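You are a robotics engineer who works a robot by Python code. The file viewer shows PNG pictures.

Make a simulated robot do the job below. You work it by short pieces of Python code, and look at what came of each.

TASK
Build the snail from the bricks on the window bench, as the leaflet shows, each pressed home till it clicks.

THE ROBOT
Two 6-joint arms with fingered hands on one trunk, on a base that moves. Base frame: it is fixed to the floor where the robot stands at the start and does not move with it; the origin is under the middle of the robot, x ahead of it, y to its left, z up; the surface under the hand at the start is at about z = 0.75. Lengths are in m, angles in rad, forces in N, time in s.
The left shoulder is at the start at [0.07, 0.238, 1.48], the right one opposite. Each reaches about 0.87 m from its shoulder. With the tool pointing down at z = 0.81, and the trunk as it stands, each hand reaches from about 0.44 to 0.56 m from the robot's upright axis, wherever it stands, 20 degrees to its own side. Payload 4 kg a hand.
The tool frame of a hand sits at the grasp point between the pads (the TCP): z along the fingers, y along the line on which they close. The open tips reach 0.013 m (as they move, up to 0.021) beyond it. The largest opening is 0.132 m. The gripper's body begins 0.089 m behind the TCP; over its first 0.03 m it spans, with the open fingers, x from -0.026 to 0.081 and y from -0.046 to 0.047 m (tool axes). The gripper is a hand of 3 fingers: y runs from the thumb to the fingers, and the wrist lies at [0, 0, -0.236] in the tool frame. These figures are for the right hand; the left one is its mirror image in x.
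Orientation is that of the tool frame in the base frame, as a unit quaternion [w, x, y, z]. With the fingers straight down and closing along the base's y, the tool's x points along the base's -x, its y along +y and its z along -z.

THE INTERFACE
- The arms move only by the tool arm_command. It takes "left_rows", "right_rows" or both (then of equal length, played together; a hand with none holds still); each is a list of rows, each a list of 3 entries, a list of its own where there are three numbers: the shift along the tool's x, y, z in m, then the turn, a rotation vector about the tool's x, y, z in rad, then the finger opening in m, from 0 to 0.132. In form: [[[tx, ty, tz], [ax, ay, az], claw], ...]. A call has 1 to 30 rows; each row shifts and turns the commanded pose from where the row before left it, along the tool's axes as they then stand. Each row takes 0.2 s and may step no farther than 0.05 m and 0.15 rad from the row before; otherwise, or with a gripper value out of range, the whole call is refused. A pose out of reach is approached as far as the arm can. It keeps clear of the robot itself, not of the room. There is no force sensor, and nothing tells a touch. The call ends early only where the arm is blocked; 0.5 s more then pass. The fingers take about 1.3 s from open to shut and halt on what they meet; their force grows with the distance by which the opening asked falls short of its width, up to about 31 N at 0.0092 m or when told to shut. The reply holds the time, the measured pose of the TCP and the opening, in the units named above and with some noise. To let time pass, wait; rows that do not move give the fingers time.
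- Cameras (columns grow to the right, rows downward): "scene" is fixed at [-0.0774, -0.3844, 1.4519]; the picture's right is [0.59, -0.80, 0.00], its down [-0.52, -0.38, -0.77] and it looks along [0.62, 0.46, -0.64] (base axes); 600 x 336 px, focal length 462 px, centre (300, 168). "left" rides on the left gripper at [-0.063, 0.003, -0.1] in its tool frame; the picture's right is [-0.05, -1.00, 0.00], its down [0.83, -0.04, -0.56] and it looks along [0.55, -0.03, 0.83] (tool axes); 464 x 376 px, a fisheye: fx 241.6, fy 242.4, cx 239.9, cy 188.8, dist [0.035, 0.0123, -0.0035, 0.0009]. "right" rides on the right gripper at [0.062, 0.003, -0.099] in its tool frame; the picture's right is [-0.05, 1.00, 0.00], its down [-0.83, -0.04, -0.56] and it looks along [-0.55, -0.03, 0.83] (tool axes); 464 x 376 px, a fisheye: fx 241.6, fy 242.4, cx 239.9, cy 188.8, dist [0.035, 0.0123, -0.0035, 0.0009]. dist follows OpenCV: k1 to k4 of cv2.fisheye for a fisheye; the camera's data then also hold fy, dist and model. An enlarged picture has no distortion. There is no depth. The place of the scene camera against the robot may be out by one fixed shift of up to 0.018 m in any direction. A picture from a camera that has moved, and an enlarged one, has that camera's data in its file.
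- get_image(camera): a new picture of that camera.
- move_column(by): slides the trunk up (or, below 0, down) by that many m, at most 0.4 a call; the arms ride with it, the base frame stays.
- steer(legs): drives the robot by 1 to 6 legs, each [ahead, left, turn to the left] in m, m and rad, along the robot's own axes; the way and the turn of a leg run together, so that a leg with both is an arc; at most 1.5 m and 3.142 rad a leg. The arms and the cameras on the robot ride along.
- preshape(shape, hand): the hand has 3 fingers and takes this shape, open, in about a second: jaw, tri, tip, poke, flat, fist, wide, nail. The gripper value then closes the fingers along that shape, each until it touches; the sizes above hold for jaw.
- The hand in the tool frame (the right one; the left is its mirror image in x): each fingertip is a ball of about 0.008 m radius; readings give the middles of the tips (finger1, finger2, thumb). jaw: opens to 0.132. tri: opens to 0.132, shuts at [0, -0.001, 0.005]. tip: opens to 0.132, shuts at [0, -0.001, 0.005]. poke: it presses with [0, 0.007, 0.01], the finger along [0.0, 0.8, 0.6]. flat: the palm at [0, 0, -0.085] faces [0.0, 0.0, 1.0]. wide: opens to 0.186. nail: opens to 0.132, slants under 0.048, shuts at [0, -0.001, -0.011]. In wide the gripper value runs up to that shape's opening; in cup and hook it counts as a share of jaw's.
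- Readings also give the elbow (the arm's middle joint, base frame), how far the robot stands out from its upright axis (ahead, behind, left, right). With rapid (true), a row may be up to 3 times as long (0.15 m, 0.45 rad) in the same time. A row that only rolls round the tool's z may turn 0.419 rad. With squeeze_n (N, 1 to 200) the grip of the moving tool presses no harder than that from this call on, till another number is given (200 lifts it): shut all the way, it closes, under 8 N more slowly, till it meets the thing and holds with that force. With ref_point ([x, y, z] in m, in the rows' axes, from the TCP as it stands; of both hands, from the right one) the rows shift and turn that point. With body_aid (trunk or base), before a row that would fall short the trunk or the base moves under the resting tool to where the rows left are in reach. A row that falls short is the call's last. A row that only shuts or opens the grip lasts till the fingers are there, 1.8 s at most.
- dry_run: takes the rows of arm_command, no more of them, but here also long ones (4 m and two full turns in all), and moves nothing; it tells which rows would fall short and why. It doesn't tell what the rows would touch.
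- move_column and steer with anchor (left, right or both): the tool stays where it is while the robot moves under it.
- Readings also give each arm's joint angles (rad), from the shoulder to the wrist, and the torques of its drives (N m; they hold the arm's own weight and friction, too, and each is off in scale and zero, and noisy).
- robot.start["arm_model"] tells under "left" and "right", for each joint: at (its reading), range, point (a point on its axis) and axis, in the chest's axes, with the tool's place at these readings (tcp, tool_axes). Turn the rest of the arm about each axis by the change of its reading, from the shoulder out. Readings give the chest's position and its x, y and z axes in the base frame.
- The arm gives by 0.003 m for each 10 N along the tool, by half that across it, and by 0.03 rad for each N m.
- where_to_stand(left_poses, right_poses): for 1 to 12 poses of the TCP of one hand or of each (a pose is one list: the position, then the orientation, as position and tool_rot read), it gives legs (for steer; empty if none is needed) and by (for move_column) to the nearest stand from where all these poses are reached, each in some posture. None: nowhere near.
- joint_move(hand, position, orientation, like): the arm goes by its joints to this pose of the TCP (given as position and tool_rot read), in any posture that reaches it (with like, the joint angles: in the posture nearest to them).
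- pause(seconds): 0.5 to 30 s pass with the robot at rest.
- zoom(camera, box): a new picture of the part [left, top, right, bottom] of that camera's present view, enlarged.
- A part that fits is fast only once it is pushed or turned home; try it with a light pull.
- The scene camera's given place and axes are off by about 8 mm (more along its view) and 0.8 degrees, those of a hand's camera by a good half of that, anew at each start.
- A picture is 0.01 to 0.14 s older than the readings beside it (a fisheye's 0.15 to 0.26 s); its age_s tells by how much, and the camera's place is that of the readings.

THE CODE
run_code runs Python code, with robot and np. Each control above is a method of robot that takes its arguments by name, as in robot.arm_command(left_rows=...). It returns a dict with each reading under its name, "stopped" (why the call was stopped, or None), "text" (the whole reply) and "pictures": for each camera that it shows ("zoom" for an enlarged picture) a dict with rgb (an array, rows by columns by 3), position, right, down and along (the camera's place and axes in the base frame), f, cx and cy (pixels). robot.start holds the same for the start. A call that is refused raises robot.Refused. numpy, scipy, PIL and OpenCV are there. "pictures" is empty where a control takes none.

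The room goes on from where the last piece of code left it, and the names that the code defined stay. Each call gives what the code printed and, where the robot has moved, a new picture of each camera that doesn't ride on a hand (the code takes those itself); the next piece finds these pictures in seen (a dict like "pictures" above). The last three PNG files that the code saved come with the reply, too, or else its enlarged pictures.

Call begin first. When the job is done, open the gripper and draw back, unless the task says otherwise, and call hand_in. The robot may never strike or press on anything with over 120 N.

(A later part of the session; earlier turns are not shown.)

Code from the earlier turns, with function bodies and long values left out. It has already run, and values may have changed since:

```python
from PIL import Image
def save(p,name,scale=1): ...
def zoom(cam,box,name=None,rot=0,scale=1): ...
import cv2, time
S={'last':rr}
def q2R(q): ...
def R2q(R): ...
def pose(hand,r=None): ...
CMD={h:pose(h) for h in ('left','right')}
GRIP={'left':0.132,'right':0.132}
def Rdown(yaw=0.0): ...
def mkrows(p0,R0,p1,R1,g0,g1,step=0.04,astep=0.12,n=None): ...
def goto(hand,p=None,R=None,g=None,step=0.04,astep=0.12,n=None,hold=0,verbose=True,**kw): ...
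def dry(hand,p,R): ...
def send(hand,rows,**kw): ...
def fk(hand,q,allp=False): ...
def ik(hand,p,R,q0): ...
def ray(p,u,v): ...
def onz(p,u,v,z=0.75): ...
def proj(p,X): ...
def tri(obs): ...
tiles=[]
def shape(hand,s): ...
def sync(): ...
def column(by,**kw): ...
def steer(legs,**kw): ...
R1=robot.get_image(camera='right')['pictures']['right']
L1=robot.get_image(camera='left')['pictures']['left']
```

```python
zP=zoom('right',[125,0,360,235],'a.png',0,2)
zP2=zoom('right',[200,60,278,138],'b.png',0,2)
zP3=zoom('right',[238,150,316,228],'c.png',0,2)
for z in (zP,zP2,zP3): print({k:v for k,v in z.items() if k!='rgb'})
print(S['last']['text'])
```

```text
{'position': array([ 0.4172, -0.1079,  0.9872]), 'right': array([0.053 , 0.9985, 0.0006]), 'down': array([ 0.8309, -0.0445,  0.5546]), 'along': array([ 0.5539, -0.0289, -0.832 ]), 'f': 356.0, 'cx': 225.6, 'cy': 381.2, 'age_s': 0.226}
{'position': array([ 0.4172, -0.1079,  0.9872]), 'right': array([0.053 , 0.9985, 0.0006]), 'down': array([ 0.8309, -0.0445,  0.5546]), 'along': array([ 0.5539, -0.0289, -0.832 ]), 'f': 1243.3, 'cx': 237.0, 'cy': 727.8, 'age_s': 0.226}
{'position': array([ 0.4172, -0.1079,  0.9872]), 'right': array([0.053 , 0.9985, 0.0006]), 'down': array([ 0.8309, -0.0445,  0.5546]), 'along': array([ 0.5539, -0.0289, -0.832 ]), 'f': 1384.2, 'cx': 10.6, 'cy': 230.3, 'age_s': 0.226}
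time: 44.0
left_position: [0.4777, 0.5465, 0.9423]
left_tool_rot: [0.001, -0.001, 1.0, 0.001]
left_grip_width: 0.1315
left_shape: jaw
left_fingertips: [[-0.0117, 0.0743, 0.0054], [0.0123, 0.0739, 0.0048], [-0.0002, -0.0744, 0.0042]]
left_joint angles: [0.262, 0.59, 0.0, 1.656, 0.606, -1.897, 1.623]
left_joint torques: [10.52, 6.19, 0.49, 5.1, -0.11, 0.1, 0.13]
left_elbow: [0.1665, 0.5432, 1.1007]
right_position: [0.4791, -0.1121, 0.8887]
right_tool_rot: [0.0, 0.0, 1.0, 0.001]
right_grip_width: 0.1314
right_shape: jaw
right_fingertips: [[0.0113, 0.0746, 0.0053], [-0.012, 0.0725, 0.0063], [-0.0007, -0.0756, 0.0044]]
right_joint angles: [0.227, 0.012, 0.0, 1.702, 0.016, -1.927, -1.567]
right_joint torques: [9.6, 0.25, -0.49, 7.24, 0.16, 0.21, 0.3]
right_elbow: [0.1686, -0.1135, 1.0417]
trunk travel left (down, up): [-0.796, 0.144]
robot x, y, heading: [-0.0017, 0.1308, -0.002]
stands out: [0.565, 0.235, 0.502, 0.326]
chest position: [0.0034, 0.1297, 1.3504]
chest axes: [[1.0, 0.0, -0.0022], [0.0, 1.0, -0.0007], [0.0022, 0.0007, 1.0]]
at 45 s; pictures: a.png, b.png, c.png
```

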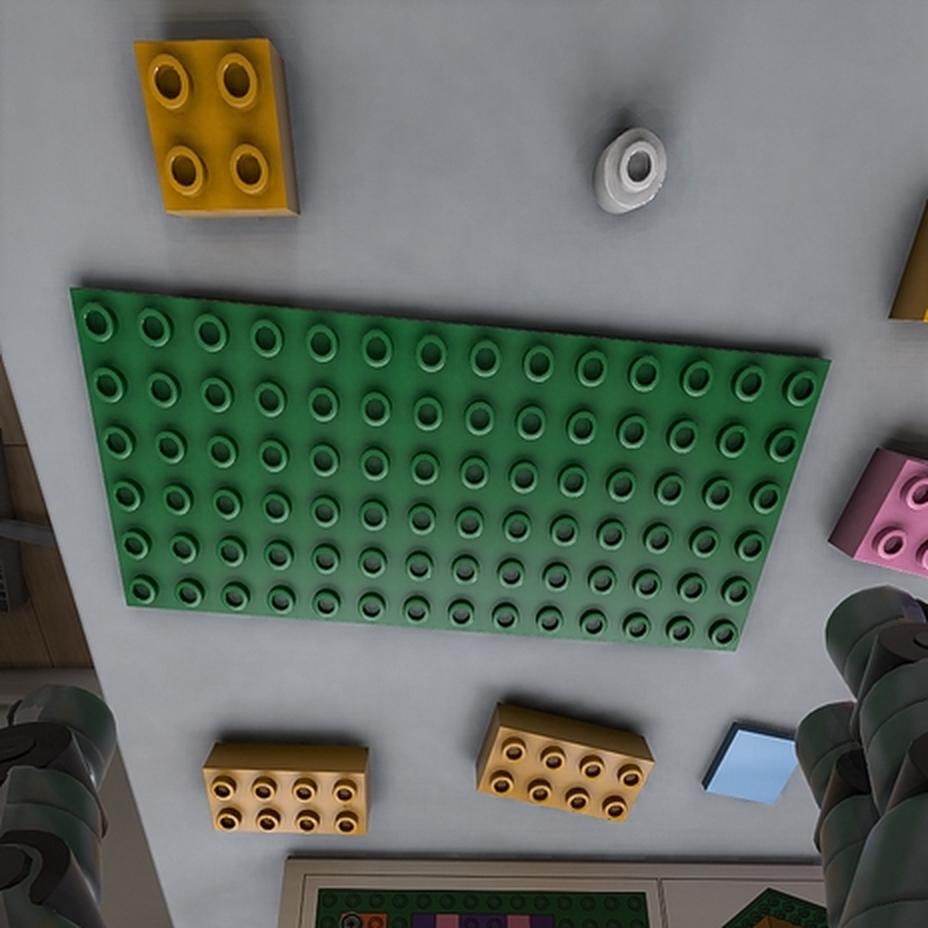

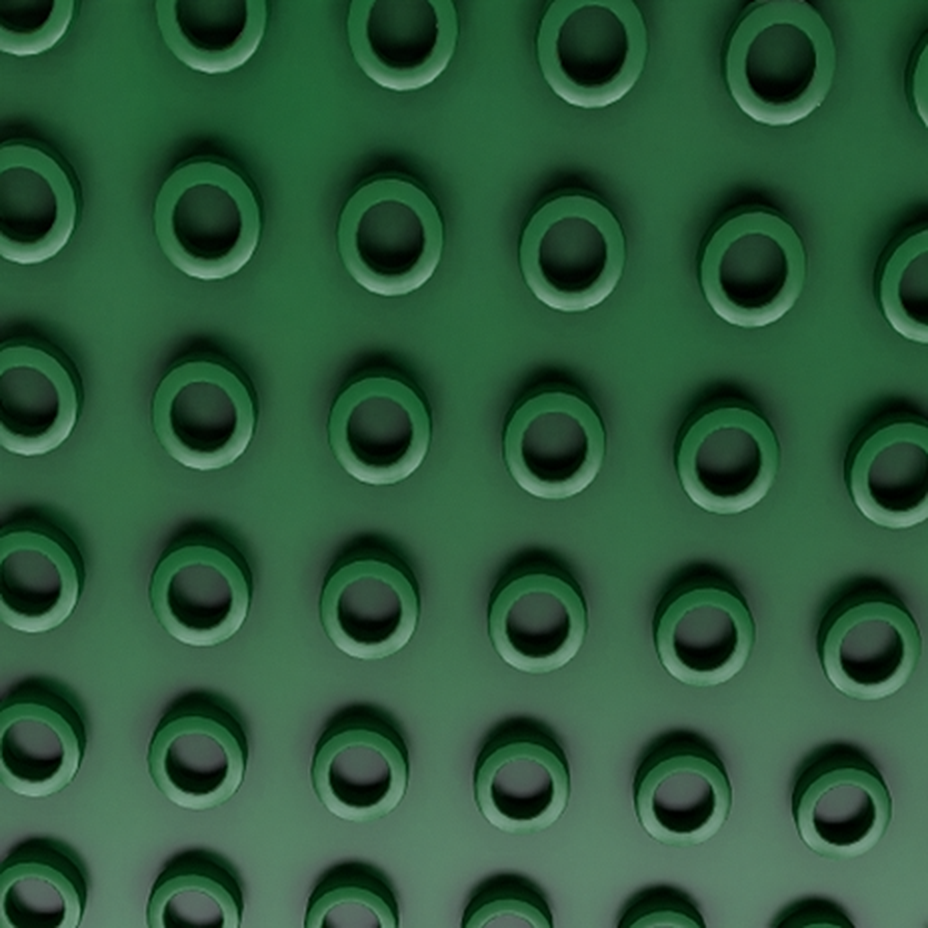

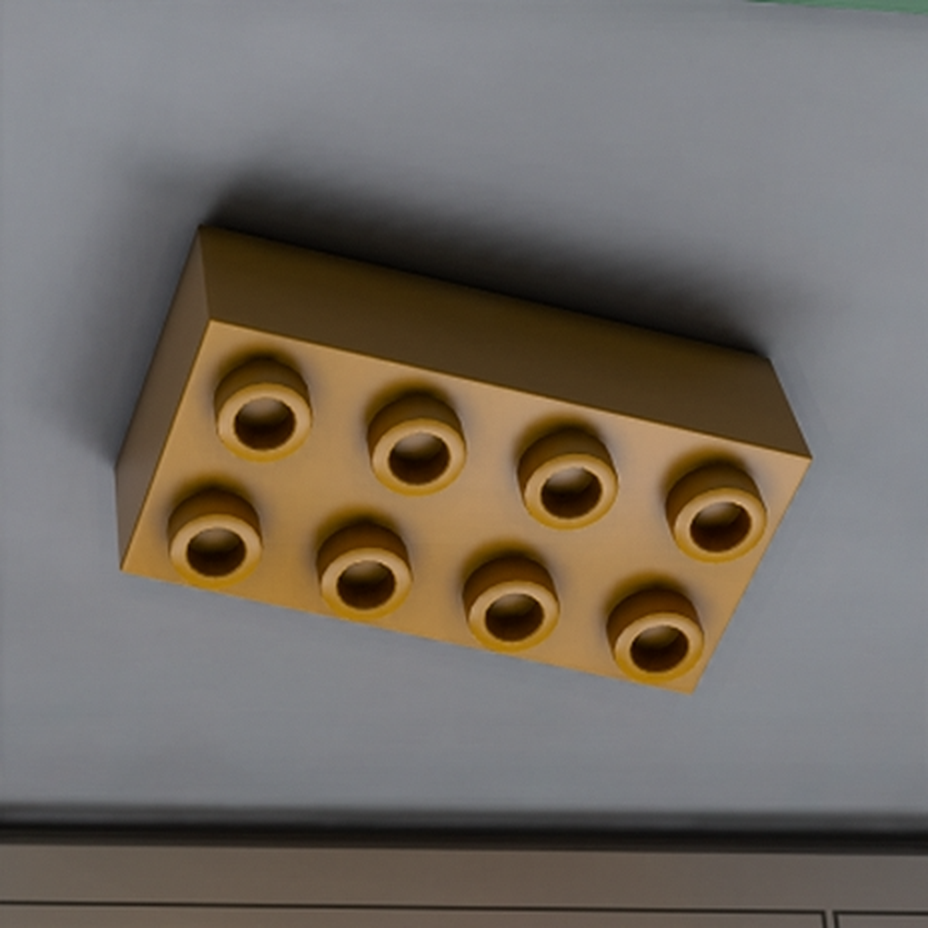

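```python
lib = r'''
import numpy as np, cv2
from scipy.spatial.transform import Rotation as Rot
from scipy.optimize import least_squares
from scipy.ndimage import map_coordinates, gaussian_filter
from PIL import Image, ImageDraw
DIM=dict(P=0.016,RO=0.0047,RI=0.00295,HS=0.0045,HB=0.0192,HP=0.0064,GAP=0.0001,LIP=0.0034)
HE={'right':np.zeros(6),'left':np.zeros(6),'scene':np.zeros(6)}
def T(R,t):
    M=np.eye(4); M[:3,:3]=R; M[:3,3]=t; return M
def Tv(v): return T(Rot.from_rotvec(v[3:6]).as_matrix(),v[:3])
def Txy(x,y,z,yaw): return T(Rot.from_euler('z',yaw).as_matrix(),[x,y,z])
def yawof(M): return float(np.arctan2(M[1,0],M[0,0]))
def camT0(p):
    R=np.c_[p['right'],p['down'],p['along']]; u,_,vt=np.linalg.svd(R)
    return T(u@vt,p['position'])
def camT(p,he=None):
    return camT0(p)@Tv(HE[p['cam']] if he is None else he)
def projc(p,c):
    if p.get('model')=='fisheye':
        r=np.hypot(c[:,0],c[:,1])+1e-12; th=np.arctan2(r,c[:,2]); k=p['dist']
        thd=th*(1+k[0]*th**2+k[1]*th**4+k[2]*th**6+k[3]*th**8)
        return np.c_[p['cx']+p['f']*thd*c[:,0]/r,p['cy']+p['fy']*thd*c[:,1]/r]
    return np.c_[p['cx']+p['f']*c[:,0]/c[:,2],p['cy']+p['f']*c[:,1]/c[:,2]]
def app(M,X): return np.atleast_2d(X)@M[:3,:3].T+M[:3,3]
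def projw(p,X): return projc(p,app(np.linalg.inv(camT(p)),X))
def rayw(p,u,v):
    if p.get('model')=='fisheye':
        K=np.array([[p['f'],0,p['cx']],[0,p['fy'],p['cy']],[0,0,1]])
        x,y=cv2.fisheye.undistortPoints(np.array([[[u,v]]],float),K,np.array(p['dist']))[0,0]
    else: x=(u-p['cx'])/p['f']; y=(v-p['cy'])/p['f']
    C=camT(p); d=C[:3,:3]@np.array([x,y,1.]); return C[:3,3],d/np.linalg.norm(d)
def onzw(p,u,v,z):
    o,d=rayw(p,u,v); return o+d*(z-o[2])/d[2]
# ---- part models: origin in the middle of the underside; a = long axis (x), b = y; a slope falls toward +y
class Part:
    def __init__(s,nx,ny,h,kind='brick'):
        s.nx,s.ny,s.h,s.kind=nx,ny,h,kind
    def H(s): return DIM['HB'] if s.h==3 else DIM['HP']
    def studs(s):
        P=DIM['P']
        if s.kind=='tile': return np.zeros((0,3))
        js=[0] if s.kind=='slope' else range(s.ny)
        return np.array([[(i-(s.nx-1)/2)*P,(j-(s.ny-1)/2)*P,s.H()] for i in range(s.nx) for j in js])
    def poly(s):
        a=s.nx*DIM['P']/2-DIM['GAP']; b=s.ny*DIM['P']/2-DIM['GAP']; H=s.H()
        if s.kind=='round':
            n=24; an=np.arange(n)*2*np.pi/n
            V=np.r_[np.c_[a*np.cos(an),a*np.sin(an),0*an],np.c_[a*np.cos(an),a*np.sin(an),0*an+H]]
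            F=[list(range(n))[::-1],list(range(n,2*n))]+[[i,(i+1)%n,n+(i+1)%n,n+i] for i in range(n)]
        else:
            prof=[(-b,0),(b,0),(b,DIM['LIP']),(0,H),(-b,H)] if s.kind=='slope' else [(-b,0),(b,0),(b,H),(-b,H)]
            n=len(prof)
            V=np.array([[-a,y,z] for y,z in prof]+[[a,y,z] for y,z in prof])
            F=[list(range(n))[::-1],list(range(n,2*n))]+[[i,(i+1)%n,n+(i+1)%n,n+i] for i in range(n)]
        c=V.mean(0); N=[]
        for f in F:
            nn=np.cross(V[f[1]]-V[f[0]],V[f[2]]-V[f[1]]); nn/=np.linalg.norm(nn)
            if nn@(V[f[0]]-c)<0: nn=-nn
            N.append(nn)
        return V,F,np.array(N)
    def samples(s,eye,nc=16,ds=0.002,bottom=True):
        X=[];Tn=[];K=[]
        an=(np.arange(nc)+.5)*2*np.pi/nc
        for c in s.studs():
            for k,r in ((0,DIM['RI']),(1,DIM['RO'])):
                X.append(c+np.c_[r*np.cos(an),r*np.sin(an),0*an+DIM['HS']]); Tn.append(np.c_[-np.sin(an),np.cos(an),0*an]); K+= [k]*nc
        V,F,N=s.poly(); vis=[(eye-V[f[0]])@n>0 for f,n in zip(F,N)]
        E={}
        for fi,f in enumerate(F):
            for a,b in zip(f,f[1:]+f[:1]): E.setdefault((min(a,b),max(a,b)),[]).append(fi)
        for (a,b),(f1,f2) in E.items():
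            if not(vis[f1] or vis[f2]): continue
            if N[f1]@N[f2]>0.9 and vis[f1] and vis[f2]: continue
            isb=V[a][2]<1e-6 and V[b][2]<1e-6
            if isb and not bottom: continue
            L=np.linalg.norm(V[b]-V[a]); n=max(1,int(L/ds)); t=(np.arange(n)+.5)/n
            X.append(V[a]+t[:,None]*(V[b]-V[a])); Tn.append(np.tile((V[b]-V[a])/L,(n,1))); K+=[3 if isb else 2]*n
        return np.vstack(X),np.vstack(Tn),np.array(K)
def occluded(Xw,eye,occ):
    m=np.zeros(len(Xw),bool)
    for part,M in occ:
        Mi=np.linalg.inv(M); X=app(Mi,Xw); e=app(Mi,eye)[0]; V,F,N=part.poly()
        t0=np.full(len(X),0.0);t1=np.ones(len(X)); D=e-X
        for f,n in zip(F,N):
            num=(V[f[0]]-X)@n+(0.0003 if n[2]>-0.9 else 0.001)*(1 if part.kind!='self' else -1); den=D@n
            with np.errstate(divide='ignore',invalid='ignore'): t=num/den
            t1=np.where(den>0,np.minimum(t1,t),t1); t0=np.where(den<0,np.maximum(t0,t),t0)
        m|=(t1>t0+1e-4)&(t1>0.012)
    return m
def prep(p,sig=0.8):
    key='g%.1f'%sig
    if key not in p:
        im=np.sqrt(p['rgb'].astype(np.float32)+4)*16
        p[key]=(np.stack([gaussian_filter(im[...,c],sig,order=(0,1)) for c in range(3)]),np.stack([gaussian_filter(im[...,c],sig,order=(1,0)) for c in range(3)]))
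    return p[key]
def gradn(p,uv,n,sig=0.8):
    gx,gy=prep(p,sig); sh=uv.shape[:-1]; co=[uv[...,1].ravel(),uv[...,0].ravel()]
    nx=np.broadcast_to(n[...,0],sh).ravel(); ny=np.broadcast_to(n[...,1],sh).ravel(); s=0
    for c in range(3): s=s+(map_coordinates(gx[c],co,order=1)*nx+map_coordinates(gy[c],co,order=1)*ny)**2
    return np.sqrt(s).reshape(sh)
def getsamp(p,items,M,occ=(),he=None,**kw):
    # items: list of (part, pose in the frame of M)
    C=camT(p,he); Xs=[];Ts=[];Ks=[]
    for k,(part,L) in enumerate(items):
        W=M@L; X,Tn,K=part.samples(app(np.linalg.inv(W),C[:3,3])[0],**kw)
        oc=list(occ)+[(q,M@L2) for k2,(q,L2) in enumerate(items) if k2!=k]
        ok=~occluded(app(W,X),C[:3,3],oc)
        Xs.append(app(L,X[ok]));Ts.append(Tn[ok]@L[:3,:3].T);Ks.append(K[ok])
    return np.vstack(Xs),np.vstack(Ts),np.concatenate(Ks)
def uvn(p,A,X,Tn):
    c=app(A,X); uv=projc(p,c); t=projc(p,c+1e-4*Tn@A[:3,:3].T)-uv
    t/=np.linalg.norm(t,axis=1)[:,None]+1e-12
    return uv,np.c_[t[:,1],-t[:,0]],c[:,2]
def inimg(p,uv,m=3):
    h,w=p['rgb'].shape[:2]; ok=(uv[:,0]>m)&(uv[:,1]>m)&(uv[:,0]<w-1-m)&(uv[:,1]<h-1-m)
    if 'mask' in p:
        ok&=~p['mask'][np.clip(uv[:,1].round().astype(int),0,h-1),np.clip(uv[:,0].round().astype(int),0,w-1)]
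    return ok
def match(p,items,M,rng_mm,occ=(),he=None,thr=2.5,kinds=(0,1,2,3),**kw):
    X,Tn,K=getsamp(p,items,M,occ,he,**kw); A=np.linalg.inv(camT(p,he))@M
    uv,n,d=uvn(p,A,X,Tn); ok=inimg(p,uv)&(d>0.02)&np.isin(K,kinds)
    X,Tn,K,uv,n,d=X[ok],Tn[ok],K[ok],uv[ok],n[ok],d[ok]
    if len(X)==0: return dict(X=X,uv=uv,n=n,K=K,w=d,s=d,tot=0)
    ppm=p['f']/np.median(d)/1000; R=max(1.5,rng_mm*ppm); s=np.arange(-np.ceil(R)-1,np.ceil(R)+1.01,0.5)
    g=gradn(p,uv[:,None,:]+s[None,:,None]*n[:,None,:],n[:,None,:])
    pk=np.zeros_like(g,bool); pk[:,1:-1]=(g[:,1:-1]>=g[:,:-2])&(g[:,1:-1]>g[:,2:])
    sc=np.where(pk&(g>thr),np.sqrt(g)*np.exp(-0.5*(s/R)**2*1.5),0); j=sc.argmax(1); i=np.arange(len(j)); ok=sc[i,j]>0
    j=np.clip(j,1,len(s)-2); a,b,c=g[i,j-1],g[i,j],g[i,j+1]
    off=s[j]+0.5*np.clip(0.5*(a-c)/(a-2*b+c-1e-9),-1,1)
    return dict(X=X[ok],uv=(uv+off[:,None]*n)[ok],n=n[ok],K=K[ok],w=np.minimum(1,b[ok]/8),s=ppm,tot=len(X))
def resid(p,m,M,he=None):
    if len(m['X'])==0: return np.zeros(0)
    return ((projc(p,app(np.linalg.inv(camT(p,he))@M,m['X']))-m['uv'])*m['n']).sum(1)/m['s']   # mm
def delta(M,x,dof):
    v=np.zeros(6); v[list(dof)]=x
    return T(Rot.from_rotvec(v[3:]/30).as_matrix()@M[:3,:3],M[:3,3]+v[:3]/1000)
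def fit(ps,items,M,dof=(0,1,5),rngs=(1.5,1.0,0.7,0.5,0.4),occ=(),verbose=True,**kw):
    if isinstance(ps,dict): ps=[ps]
    if isinstance(items,Part): items=[(items,np.eye(4))]
    for rg in rngs:
        ms=[match(p,items,M,rg,occ,**kw) for p in ps]
        f=lambda x: np.concatenate([resid(p,m,delta(M,x,dof))*m['w'] for p,m in zip(ps,ms)])
        s=least_squares(f,np.zeros(len(dof)),loss='cauchy',f_scale=max(0.08,rg/5),x_scale=1.0,diff_step=None)
        M=delta(M,s.x,dof)
    r=np.concatenate([resid(p,m,M) for p,m in zip(ps,ms)]); tot=sum(m['tot'] for m in ms)
    q=dict(med=float(np.median(abs(r))),inl=float((abs(r)<0.2).sum()/max(1,tot)),n=tot)
    if verbose: print('fit',np.round(M[:3,3]*1000,2),'yaw %.2f'%np.degrees(yawof(M)),'tilt',np.round(np.degrees(M[:2,2]),2),'med %.3f inl %.2f n %d'%(q['med'],q['inl'],tot))
    fit.q=q
    return M
def coarse(p,items,M,rxy=6,ryaw=8,sxy=1.0,syaw=2.0,occ=(),rz=0,sig=1.5,**kw):
    if isinstance(items,Part): items=[(items,np.eye(4))]
    X,Tn,K=getsamp(p,items,M,occ,**kw); Ci=np.linalg.inv(camT(p))
    uv,n,d=uvn(p,Ci@M,X,Tn); ok=inimg(p,uv)&(d>.02); X,Tn=X[ok],Tn[ok]
    if len(X)>500: i=np.random.RandomState(0).choice(len(X),500,replace=False); X,Tn=X[i],Tn[i]
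    g=np.arange(-rxy,rxy+1e-6,sxy); gz=np.arange(-rz,rz+1e-6,sxy) if rz else [0]
    D=np.array([[a,b,c] for a in g for b in g for c in gz])/1000; best=(-1,None)
    for yw in (np.arange(-ryaw,ryaw+1e-6,syaw) if ryaw else [0]):
        M1=delta(M,[np.radians(yw)*30],(5,)); A=Ci@M1; uv,n,d=uvn(p,A,X,Tn)
        c=app(A,X)[None]+(D@Ci[:3,:3].T)[:,None]; U=projc(p,c.reshape(-1,3)).reshape(len(D),-1,2)
        sc=np.sqrt(np.minimum(gradn(p,U,n[None],sig),12)).mean(1); j=sc.argmax()
        if sc[j]>best[0]: M2=M1.copy(); M2[:3,3]+=D[j]; best=(sc[j],M2)
    return best[1]
def overlay(p,sets,name=None,scale=2,rot=0,occ=()):
    im=Image.fromarray(p['rgb']).resize((p['rgb'].shape[1]*scale,p['rgb'].shape[0]*scale),Image.BICUBIC); dr=ImageDraw.Draw(im)
    cols=[(255,0,0),(0,255,255),(255,255,0),(255,0,255)]
    for k,(items,M) in enumerate(sets):
        if isinstance(items,Part): items=[(items,np.eye(4))]
        X,Tn,K=getsamp(p,items,M,occ,nc=20,ds=0.0012); c=app(np.linalg.inv(camT(p))@M,X); c=c[c[:,2]>0.01]
        for u,v in (projc(p,c)+.5)*scale-.5: dr.rectangle([u-.6,v-.6,u+.6,v+.6],fill=cols[k%4])
    if rot: im=im.rotate(rot,expand=True)
    if name: im.save(name)
    return im
'''
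open('/workdir/runs/start0/lib.py','w').write(lib)
exec(lib)
def zoom(cam,box,name=None,rot=0,scale=1):
    z=robot.zoom(camera=cam,box=[int(round(b)) for b in box])['pictures']['zoom']; z=dict(z); z['cam']=cam
    if name:
        im=Image.fromarray(z['rgb'])
        if rot: im=im.rotate(rot,expand=True)
        if scale!=1: im=im.resize((int(im.width*scale),int(im.height*scale)),Image.LANCZOS)
        im.save(name)
    return z
def snap(cam,name=None,scale=2):
    p=dict(robot.get_image(camera=cam)['pictures'][cam]); p['cam']=cam
    if name: save(p,name,scale)
    return p
for z in (zP,zP2,zP3): z['cam']='right'
PLATE=Part(14,6,1,'plate')
# PnP start from the four corner studs
uv=np.array([[98,320],[801,388],[723,633],[143,591]])/2
P=0.016; X=np.array([[6.5*P,-2.5*P,0],[-6.5*P,-2.5*P,0],[-6.5*P,2.5*P,0],[6.5*P,2.5*P,0]])+[0,0,0.0064+0.0045]
K=np.array([[zP['f'],0,zP['cx']],[0,zP['f'],zP['cy']],[0,0,1]])
ok,rv,tv=cv2.solvePnP(X,uv,K,None,flags=cv2.SOLVEPNP_IPPE)
MP=camT(zP)@T(cv2.Rodrigues(rv)[0],tv.ravel()); print(MP)
t=time.time(); MP=fit([zP,zP2],PLATE,MP,dof=range(6)); print(time.time()-t)
overlay(zP,[(PLATE,MP)],'a.png'); overlay(zP2,[(PLATE,MP)],'b.png')
```

```text
[[ 0.0482  0.9361  0.3485  0.4655]
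 [ 0.9988 -0.0482 -0.0085 -0.1137]
 [ 0.0089  0.3485 -0.9373  0.7571]
 [ 0.      0.      0.      1.    ]]
fit [ 466.66 -113.49  753.58] yaw 87.04 tilt [18.    0.56] med 0.456 inl 0.17 n 3890
1.0311627388000488
at 45 s; pictures: a.png, b.png
```

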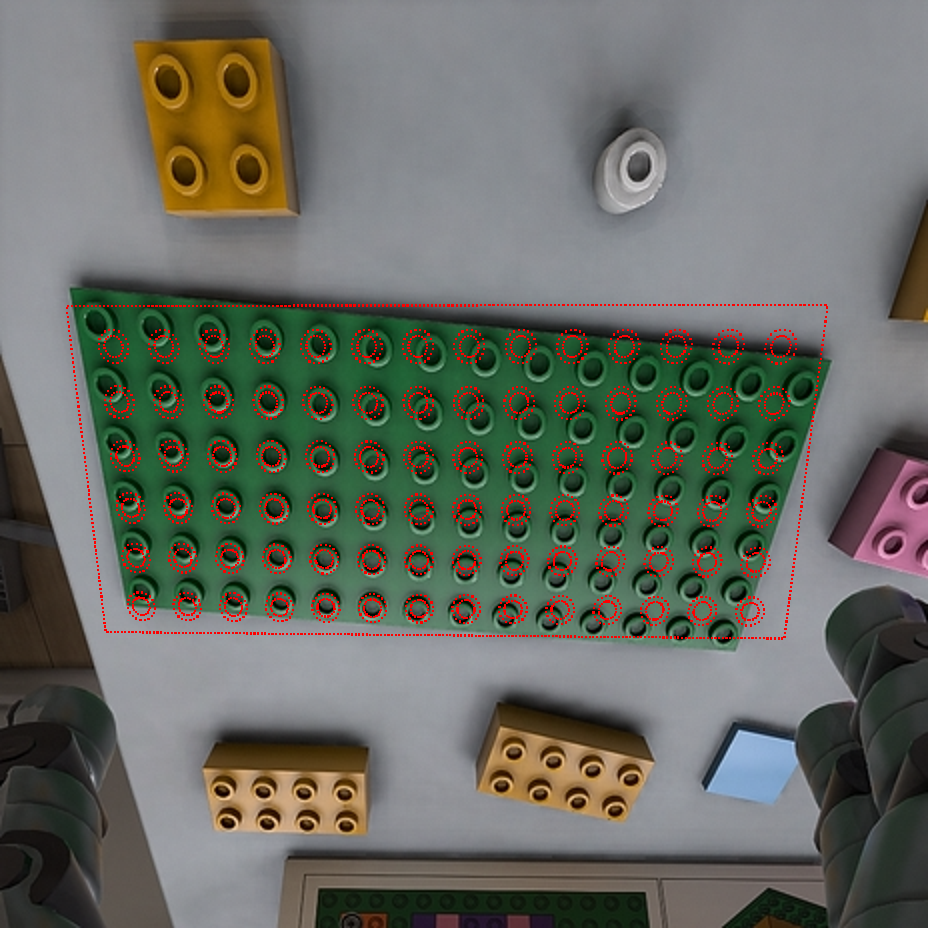

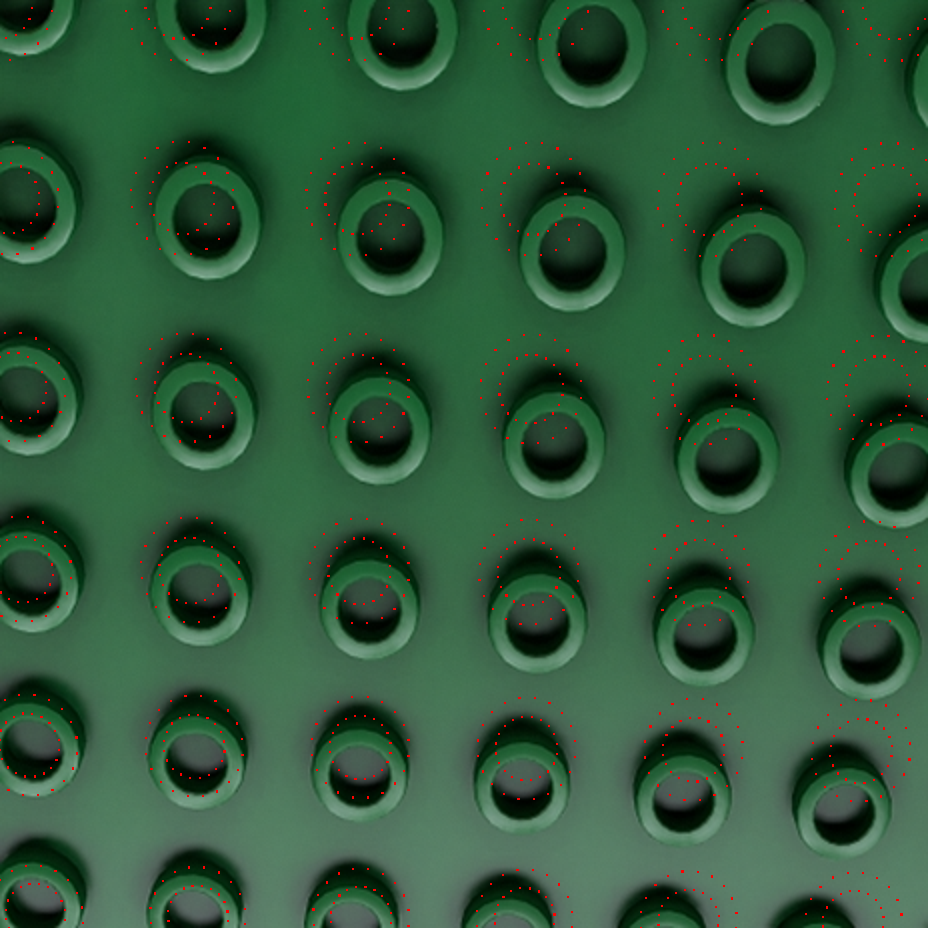

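```python
W=np.array([onzw(zP,u,v,0.757) for u,v in uv]); print(W)
c=W.mean(0); d=W[0]-W[1]+W[3]-W[2]
MP=Txy(c[0],c[1],0.746,np.arctan2(d[1],d[0]))
def pnp(p,M,X,uv,dof=range(6)):
    s=least_squares(lambda x:(projw(p,app(delta(M,x,dof),X))-uv).ravel(),np.zeros(len(dof))); return delta(M,s.x,dof)
MP=pnp(zP,MP,X,uv); print(MP)
MP=fit([zP,zP2],PLATE,MP,dof=range(6))
overlay(zP,[(PLATE,MP)],'a.png'); overlay(zP2,[(PLATE,MP)],'b.png')
```

```text
[[ 0.4194 -0.205   0.757 ]
 [ 0.4465 -0.0085  0.757 ]
 [ 0.5216 -0.0189  0.757 ]
 [ 0.4961 -0.2153  0.757 ]]
[[-0.1377  0.9905  0.0049  0.4735]
 [-0.9902 -0.1378  0.0223 -0.1114]
 [ 0.0228 -0.0018  0.9997  0.735 ]
 [ 0.      0.      0.      1.    ]]
fit [ 473.57 -112.21  736.27] yaw -97.72 tilt [0.04 0.25] med 0.115 inl 0.72 n 3980
at 45 s; pictures: a.png, b.png
```

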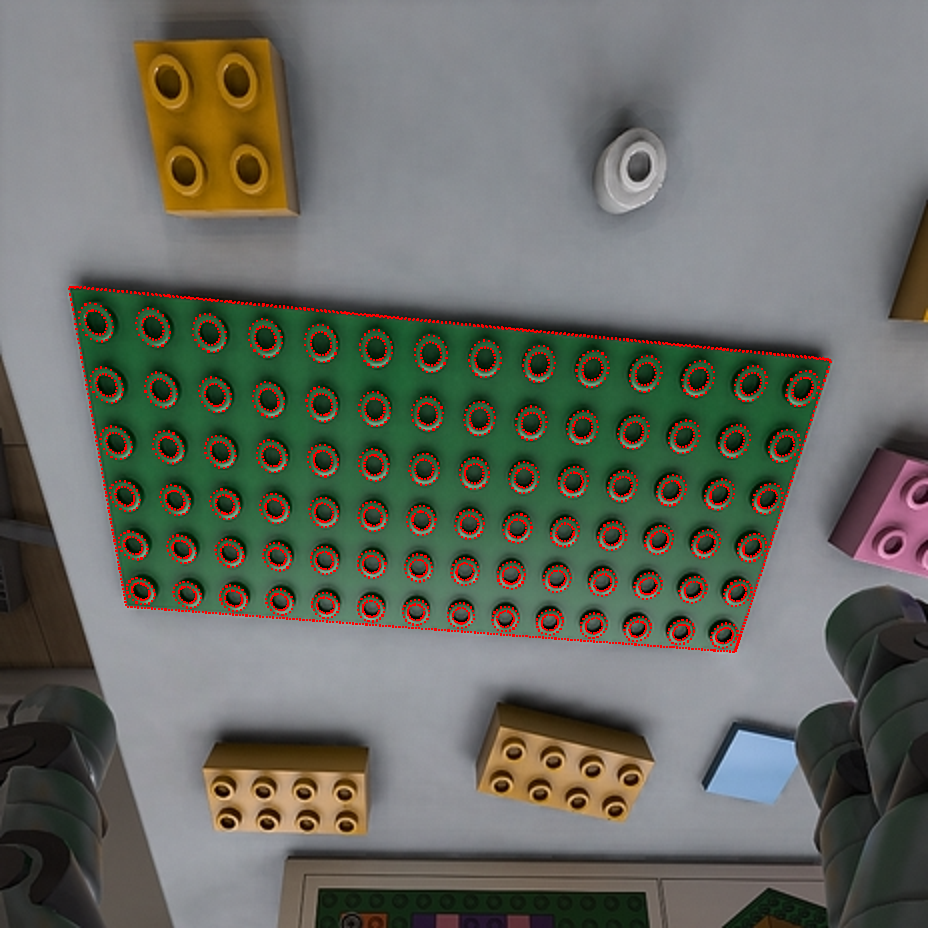

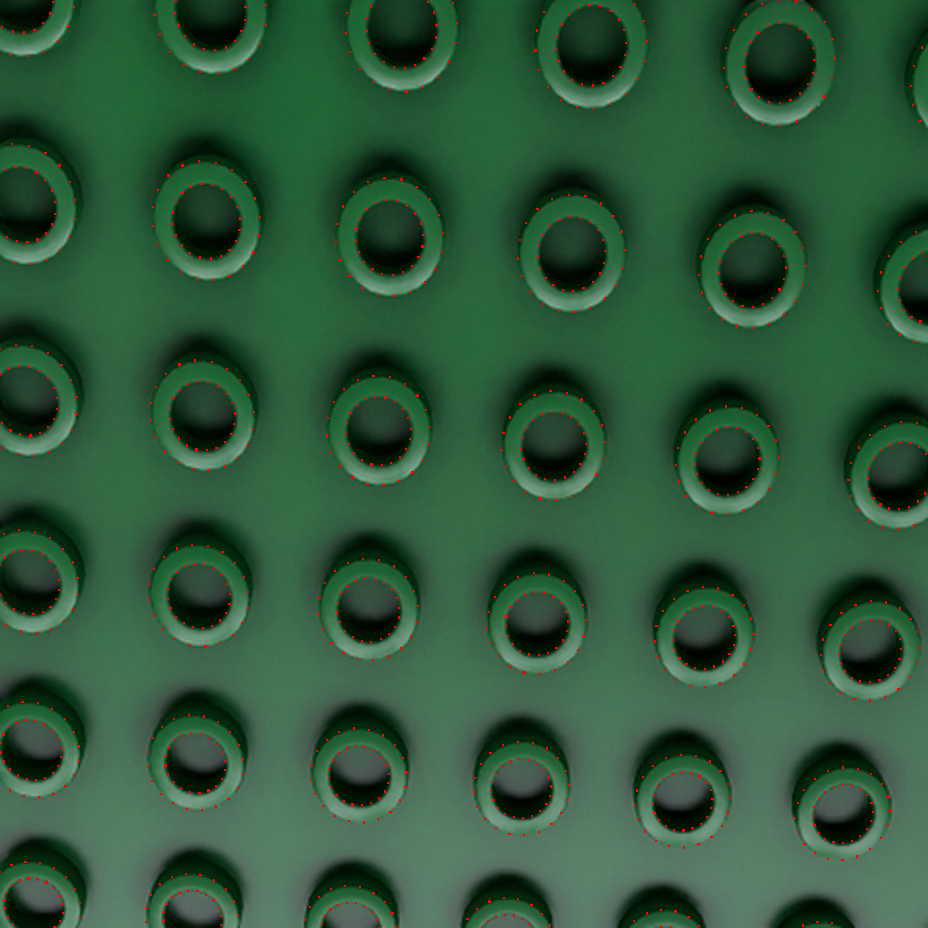

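```python
def zoomat(cam,X,margin=8,minsz=78,name=None,p=None):
    p=p or snap(cam)
    uv=projw(p,np.atleast_2d(X)); lo=uv.min(0)-margin; hi=uv.max(0)+margin
    c=(lo+hi)/2; s=max(minsz,(hi-lo).max()); h,w=p['rgb'].shape[:2]
    s=min(s,h-2)
    c=np.clip(c,[s/2,s/2],[w-s/2,h-s/2])
    return zoom(cam,[c[0]-s/2,c[1]-s/2,c[0]+s/2,c[1]+s/2],name,0,2)
def ballpts(c,r):
    c=np.array(c); return c+r*np.array([[1,0,0],[-1,0,0],[0,1,0],[0,-1,0]])
def settle(t=0.5):
    r=robot.pause(seconds=t); S['last']=r; return r
column(-0.03)
CAL=[]
views=[(0.85,0,0,0),(0.80,0,0,0),(0.83,0,0.22,0),(0.83,0,-0.15,0),(0.83,0,0,0.25),(0.83,0,0,-0.25),(0.82,-45,0,0),(0.80,-90,0,0),(0.85,-90,0,0),(0.83,-135,0,0),(0.81,-180,0,0)]
for z,yw,ty,tx in views:
    R=Rot.from_rotvec([tx,ty,0]).as_matrix()@Rdown(np.radians(yw))
    r=goto('right',[0.475,-0.11,z],R); settle()
    if S['bad']: continue
    p=snap('right')
    CAL.append((zoomat('right',ballpts(MP[:3,3]+[0,0,0.01],0.05),p=p),p,pose('right')))
print(len(CAL))
```

```text
chest [0.0022, 0.1285, 1.3213] stopped None R [0.4796, -0.1118, 0.8592] L [0.4781, 0.547, 0.9112]
right at [ 0.4752 -0.1106  0.8483] err mm [ 0.2 -0.6 -1.7] rot err [0. 0. 0.] grip 0.1314 t 46.1
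right at [ 0.4759 -0.1113  0.7991] err mm [ 0.9 -1.3 -0.9] rot err [-0.002  0.     0.   ] grip 0.1314 t 47.4
right at [ 0.4753 -0.1116  0.8292] err mm [ 0.3 -1.6 -0.8] rot err [-0.    -0.004 -0.002] grip 0.1314 t 48.8
right at [ 0.4752 -0.1096  0.8297] err mm [ 0.2  0.4 -0.3] rot err [-0.004 -0.    -0.   ] grip 0.1314 t 50.6
right at [ 0.4759 -0.1112  0.8303] err mm [ 0.9 -1.2  0.3] rot err [ 0.001 -0.002 -0.002] grip 0.1314 t 52.1
right at [ 0.4752 -0.1118  0.8303] err mm [ 0.2 -1.8  0.3] rot err [ 0.001 -0.002 -0.002] grip 0.1314 t 54.1
right at [ 0.4747 -0.1104  0.8201] err mm [-0.3 -0.4  0.1] rot err [ 0.004  0.    -0.005] grip 0.1314 t 56.3
right at [ 0.4751 -0.1095  0.7996] err mm [ 0.1  0.5 -0.4] rot err [-0.001  0.001 -0.003] grip 0.1314 t 58.6
right at [ 0.4758 -0.1101  0.8502] err mm [ 0.8 -0.1  0.2] rot err [ 0.    -0.003  0.001] grip 0.1314 t 60.0
right at [ 0.4759 -0.1111  0.8287] err mm [ 0.9 -1.1 -1.3] rot err [-0.001  0.002 -0.001] grip 0.1314 t 62.2
right at [ 0.4744 -0.1107  0.8085] err mm [-0.6 -0.7 -1.5] rot err [ 0.002  0.004 -0.002] grip 0.1314 t 64.4
11
at 65 s; pictures: scene, 132_zoom.png, 136_zoom.png, 140_zoom.png
```

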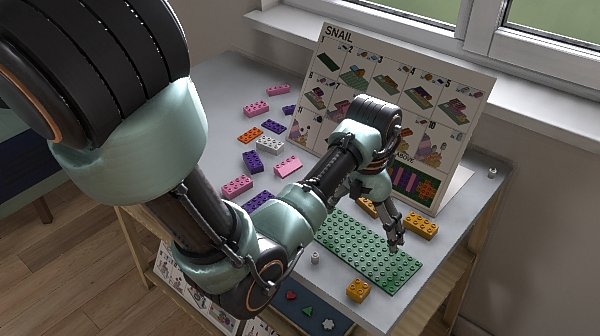

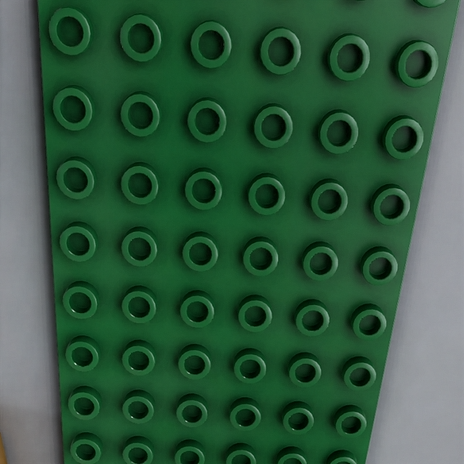

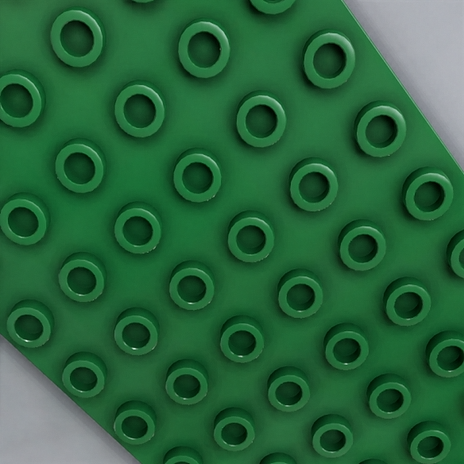

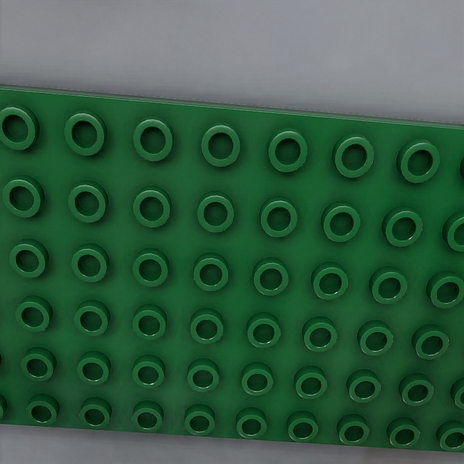

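```python
Ms=[]
for z,p,_ in CAL:
    M=coarse(z,PLATE,MP,rxy=6,ryaw=0,sxy=1.0,rz=6)
    M=fit(z,PLATE,M,dof=range(6)); Ms.append(M)
ims=[np.array(overlay(z,[(PLATE,M)],scale=1)) for (z,p,_),M in zip(CAL,Ms)]
while len(ims)%4: ims.append(ims[0]*0)
Image.fromarray(np.vstack([np.hstack(ims[i:i+4]) for i in range(0,len(ims),4)])).save('a.png')
```

```text
fit [ 472.11 -112.04  734.74] yaw -97.81 tilt [0.85 0.49] med 0.238 inl 0.41 n 1672
fit [ 474.63 -112.32  735.54] yaw -97.71 tilt [0.03 0.19] med 0.078 inl 0.85 n 1639
fit [ 472.52 -111.58  735.21] yaw -97.61 tilt [0.03 0.03] med 0.079 inl 0.89 n 1581
fit [ 475.87 -111.91  734.01] yaw -97.75 tilt [-0.68  1.37] med 0.250 inl 0.38 n 1722
fit [ 475.92 -109.11  737.2 ] yaw -97.55 tilt [-0.05  0.2 ] med 0.082 inl 0.83 n 1640
fit [ 474.06 -114.44  734.69] yaw -97.69 tilt [-0.26  0.29] med 0.231 inl 0.41 n 1699
fit [ 472.49 -115.24  734.71] yaw -97.80 tilt [0.85 0.68] med 0.215 inl 0.43 n 1074
fit [ 471.77 -117.78  736.29] yaw -97.61 tilt [ 0.14 -0.06] med 0.061 inl 0.95 n 1599
fit [ 471.97 -116.84  736.27] yaw -97.64 tilt [ 0.19 -0.03] med 0.063 inl 0.95 n 1564
fit [ 468.74 -117.52  736.26] yaw -97.64 tilt [ 0.02 -0.21] med 0.044 inl 0.99 n 1057
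fit [ 465.45 -114.21  735.71] yaw -98.16 tilt [ 0.5  -0.92] med 0.189 inl 0.49 n 1674
at 65 s; pictures: a.png
```

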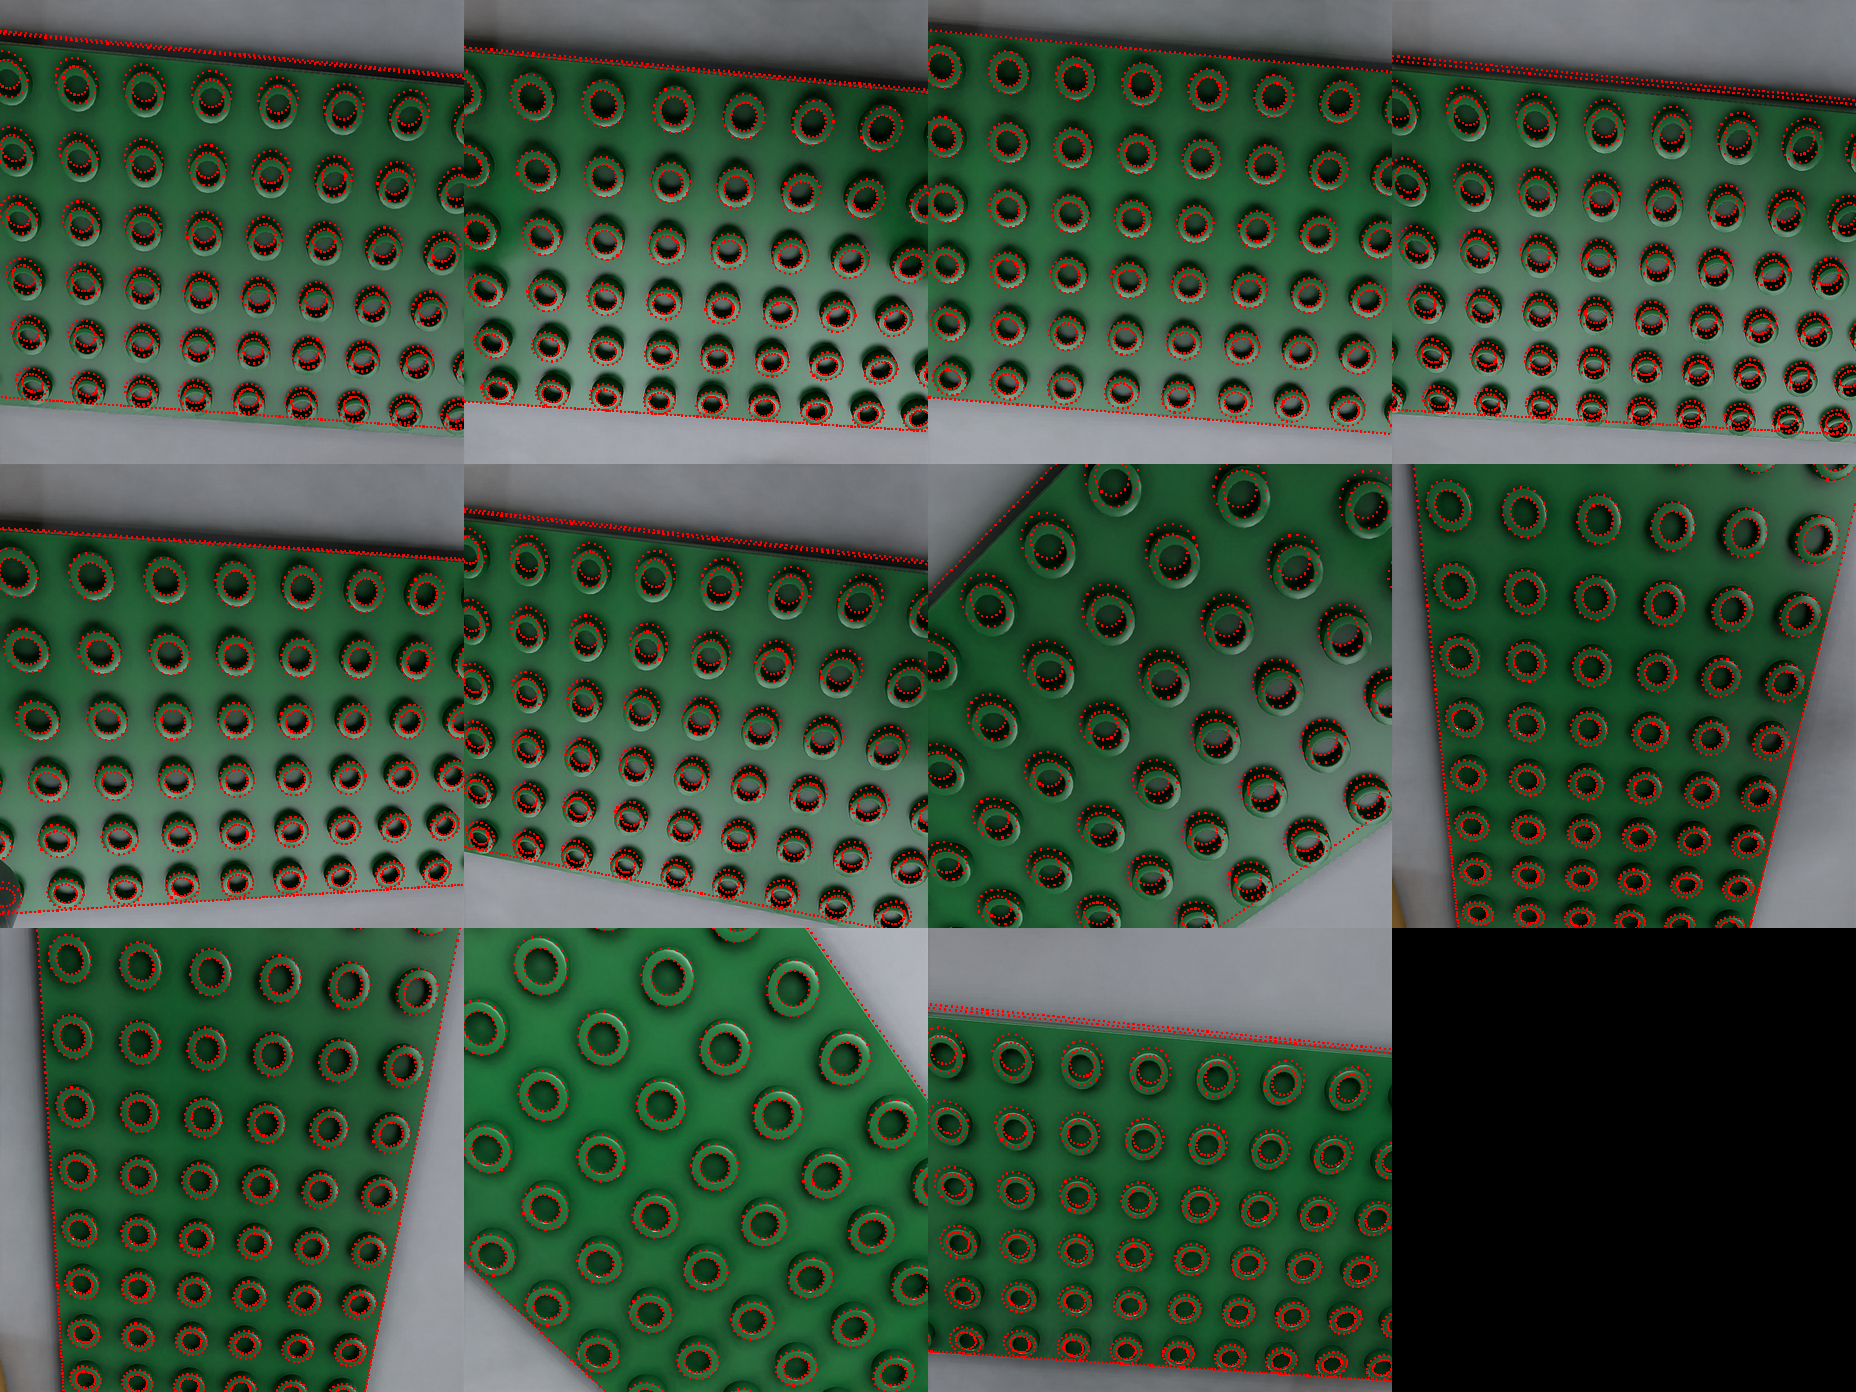

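```python
def solve_he(idx,cam='right',scale=False):
    Cs=[camT0(CAL[i][0]) for i in idx]; Bs=[np.linalg.inv(camT(CAL[i][0]))@Ms[i] for i in idx]
    pts=np.array([[a,b,0.011] for a in(-.04,.04) for b in (-.04,.04)])
    def f(x):
        H=Tv(x[:6]); M=Tv(x[6:12])@MP; s=1+x[12] if scale else 1
        return np.concatenate([(app(C@H,s*app(B,pts))-app(M,s*pts)).ravel() for C,B in zip(Cs,Bs)])*1000
    s=least_squares(f,np.zeros(13 if scale else 12),x_scale=1e-3)
    print('he',s.x[:6],'scale',s.x[12:],'rms',np.sqrt(np.mean(s.fun**2))); print(s.fun.reshape(len(idx),4,3).mean(1).round(2).T)
    return s.x[:6],Tv(s.x[6:12])@MP
he,M=solve_he([1,2,4,7,8,9]); print(M)
HE['right']=he; MP=M
Ms=[fit(z,PLATE,MP,dof=range(6),rngs=(1,.7,.5,.4)) for z,p,_ in CAL]
he,M=solve_he(range(11),scale=True); print(M)
he,M=solve_he(range(11)); print(M)
```

```text
he [ 0.0008  0.0023 -0.0122 -0.0044 -0.0202  0.0342] scale [] rms 0.3170898589234186
[[-0.36  0.26  0.31 -0.29  0.02  0.05]
 [-0.23 -0.09  0.21 -0.14  0.62 -0.36]
 [-0.61 -0.24  0.38  0.16  0.13  0.16]]
[[-0.1718  0.9851  0.0001  0.4706]
 [-0.9851 -0.1718  0.003  -0.1132]
 [ 0.003   0.0004  1.      0.7479]
 [ 0.      0.      0.      1.    ]]
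fit [ 469.83 -112.98  747.83] yaw -99.94 tilt [-0.19 -0.04] med 0.085 inl 0.82 n 1672
fit [ 470.3  -113.42  747.26] yaw -99.98 tilt [-0.22  0.08] med 0.078 inl 0.85 n 1639
fit [ 470.92 -113.34  747.63] yaw -99.85 tilt [-0.22  0.41] med 0.079 inl 0.89 n 1581
fit [ 470.89 -112.14  747.61] yaw -99.84 tilt [-0.1  -0.27] med 0.080 inl 0.79 n 1709
fit [ 470.87 -112.98  748.25] yaw -99.81 tilt [0.27 0.08] med 0.082 inl 0.83 n 1640
fit [ 472.08 -112.98  747.09] yaw -99.82 tilt [-0.72 -0.  ] med 0.076 inl 0.83 n 1684
fit [ 470.17 -113.48  748.3 ] yaw -99.88 tilt [-0.13  0.  ] med 0.069 inl 0.94 n 1059
fit [ 470.32 -113.34  748.03] yaw -99.88 tilt [0.02 0.18] med 0.061 inl 0.95 n 1599
fit [ 470.61 -112.59  748.  ] yaw -99.91 tilt [0.08 0.22] med 0.062 inl 0.95 n 1564
fit [ 470.64 -113.54  748.03] yaw -99.91 tilt [0.12 0.05] med 0.044 inl 0.99 n 1057
fit [ 470.3  -113.16  746.18] yaw -99.72 tilt [0.19 0.36] med 0.205 inl 0.44 n 1667
he [-0.0015  0.0024 -0.0137 -0.0033 -0.0017  0.0056] scale [0.0119] rms 0.46742907535727063
[[-0.92 -0.42  0.17  0.17  0.81  0.69 -0.51 -0.24  0.04  0.21 -0.  ]
 [-0.04 -0.4   0.23  0.42  0.02 -0.04 -0.36 -0.15  0.64 -0.36  0.04]
 [-0.11 -0.09 -0.07 -0.11  0.5  -0.57  0.7   0.67  0.05  0.32 -1.3 ]]
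[[-0.138   0.9904 -0.0008  0.4706]
 [-0.9904 -0.138   0.0013 -0.1132]
 [ 0.0012  0.001   1.      0.7466]
 [ 0.      0.      0.      1.    ]]
he [-0.0015  0.0023 -0.0122 -0.0034 -0.0016  0.0055] scale [] rms 0.48029623098523483
[[-0.92 -0.43  0.17  0.17  0.82  0.7  -0.51 -0.24  0.04  0.22 -0.01]
 [-0.04 -0.41  0.23  0.41  0.01 -0.03 -0.36 -0.15  0.64 -0.36  0.04]
 [ 0.18 -0.39 -0.02 -0.05  0.55 -0.51  0.64  0.37  0.34  0.37 -1.48]]
[[-0.1379  0.9904 -0.0009  0.4706]
 [-0.9904 -0.1379  0.0013 -0.1132]
 [ 0.0012  0.001   1.      0.7476]
 [ 0.      0.      0.      1.    ]]
at 65 s; pictures: none, as the robot has not moved
```

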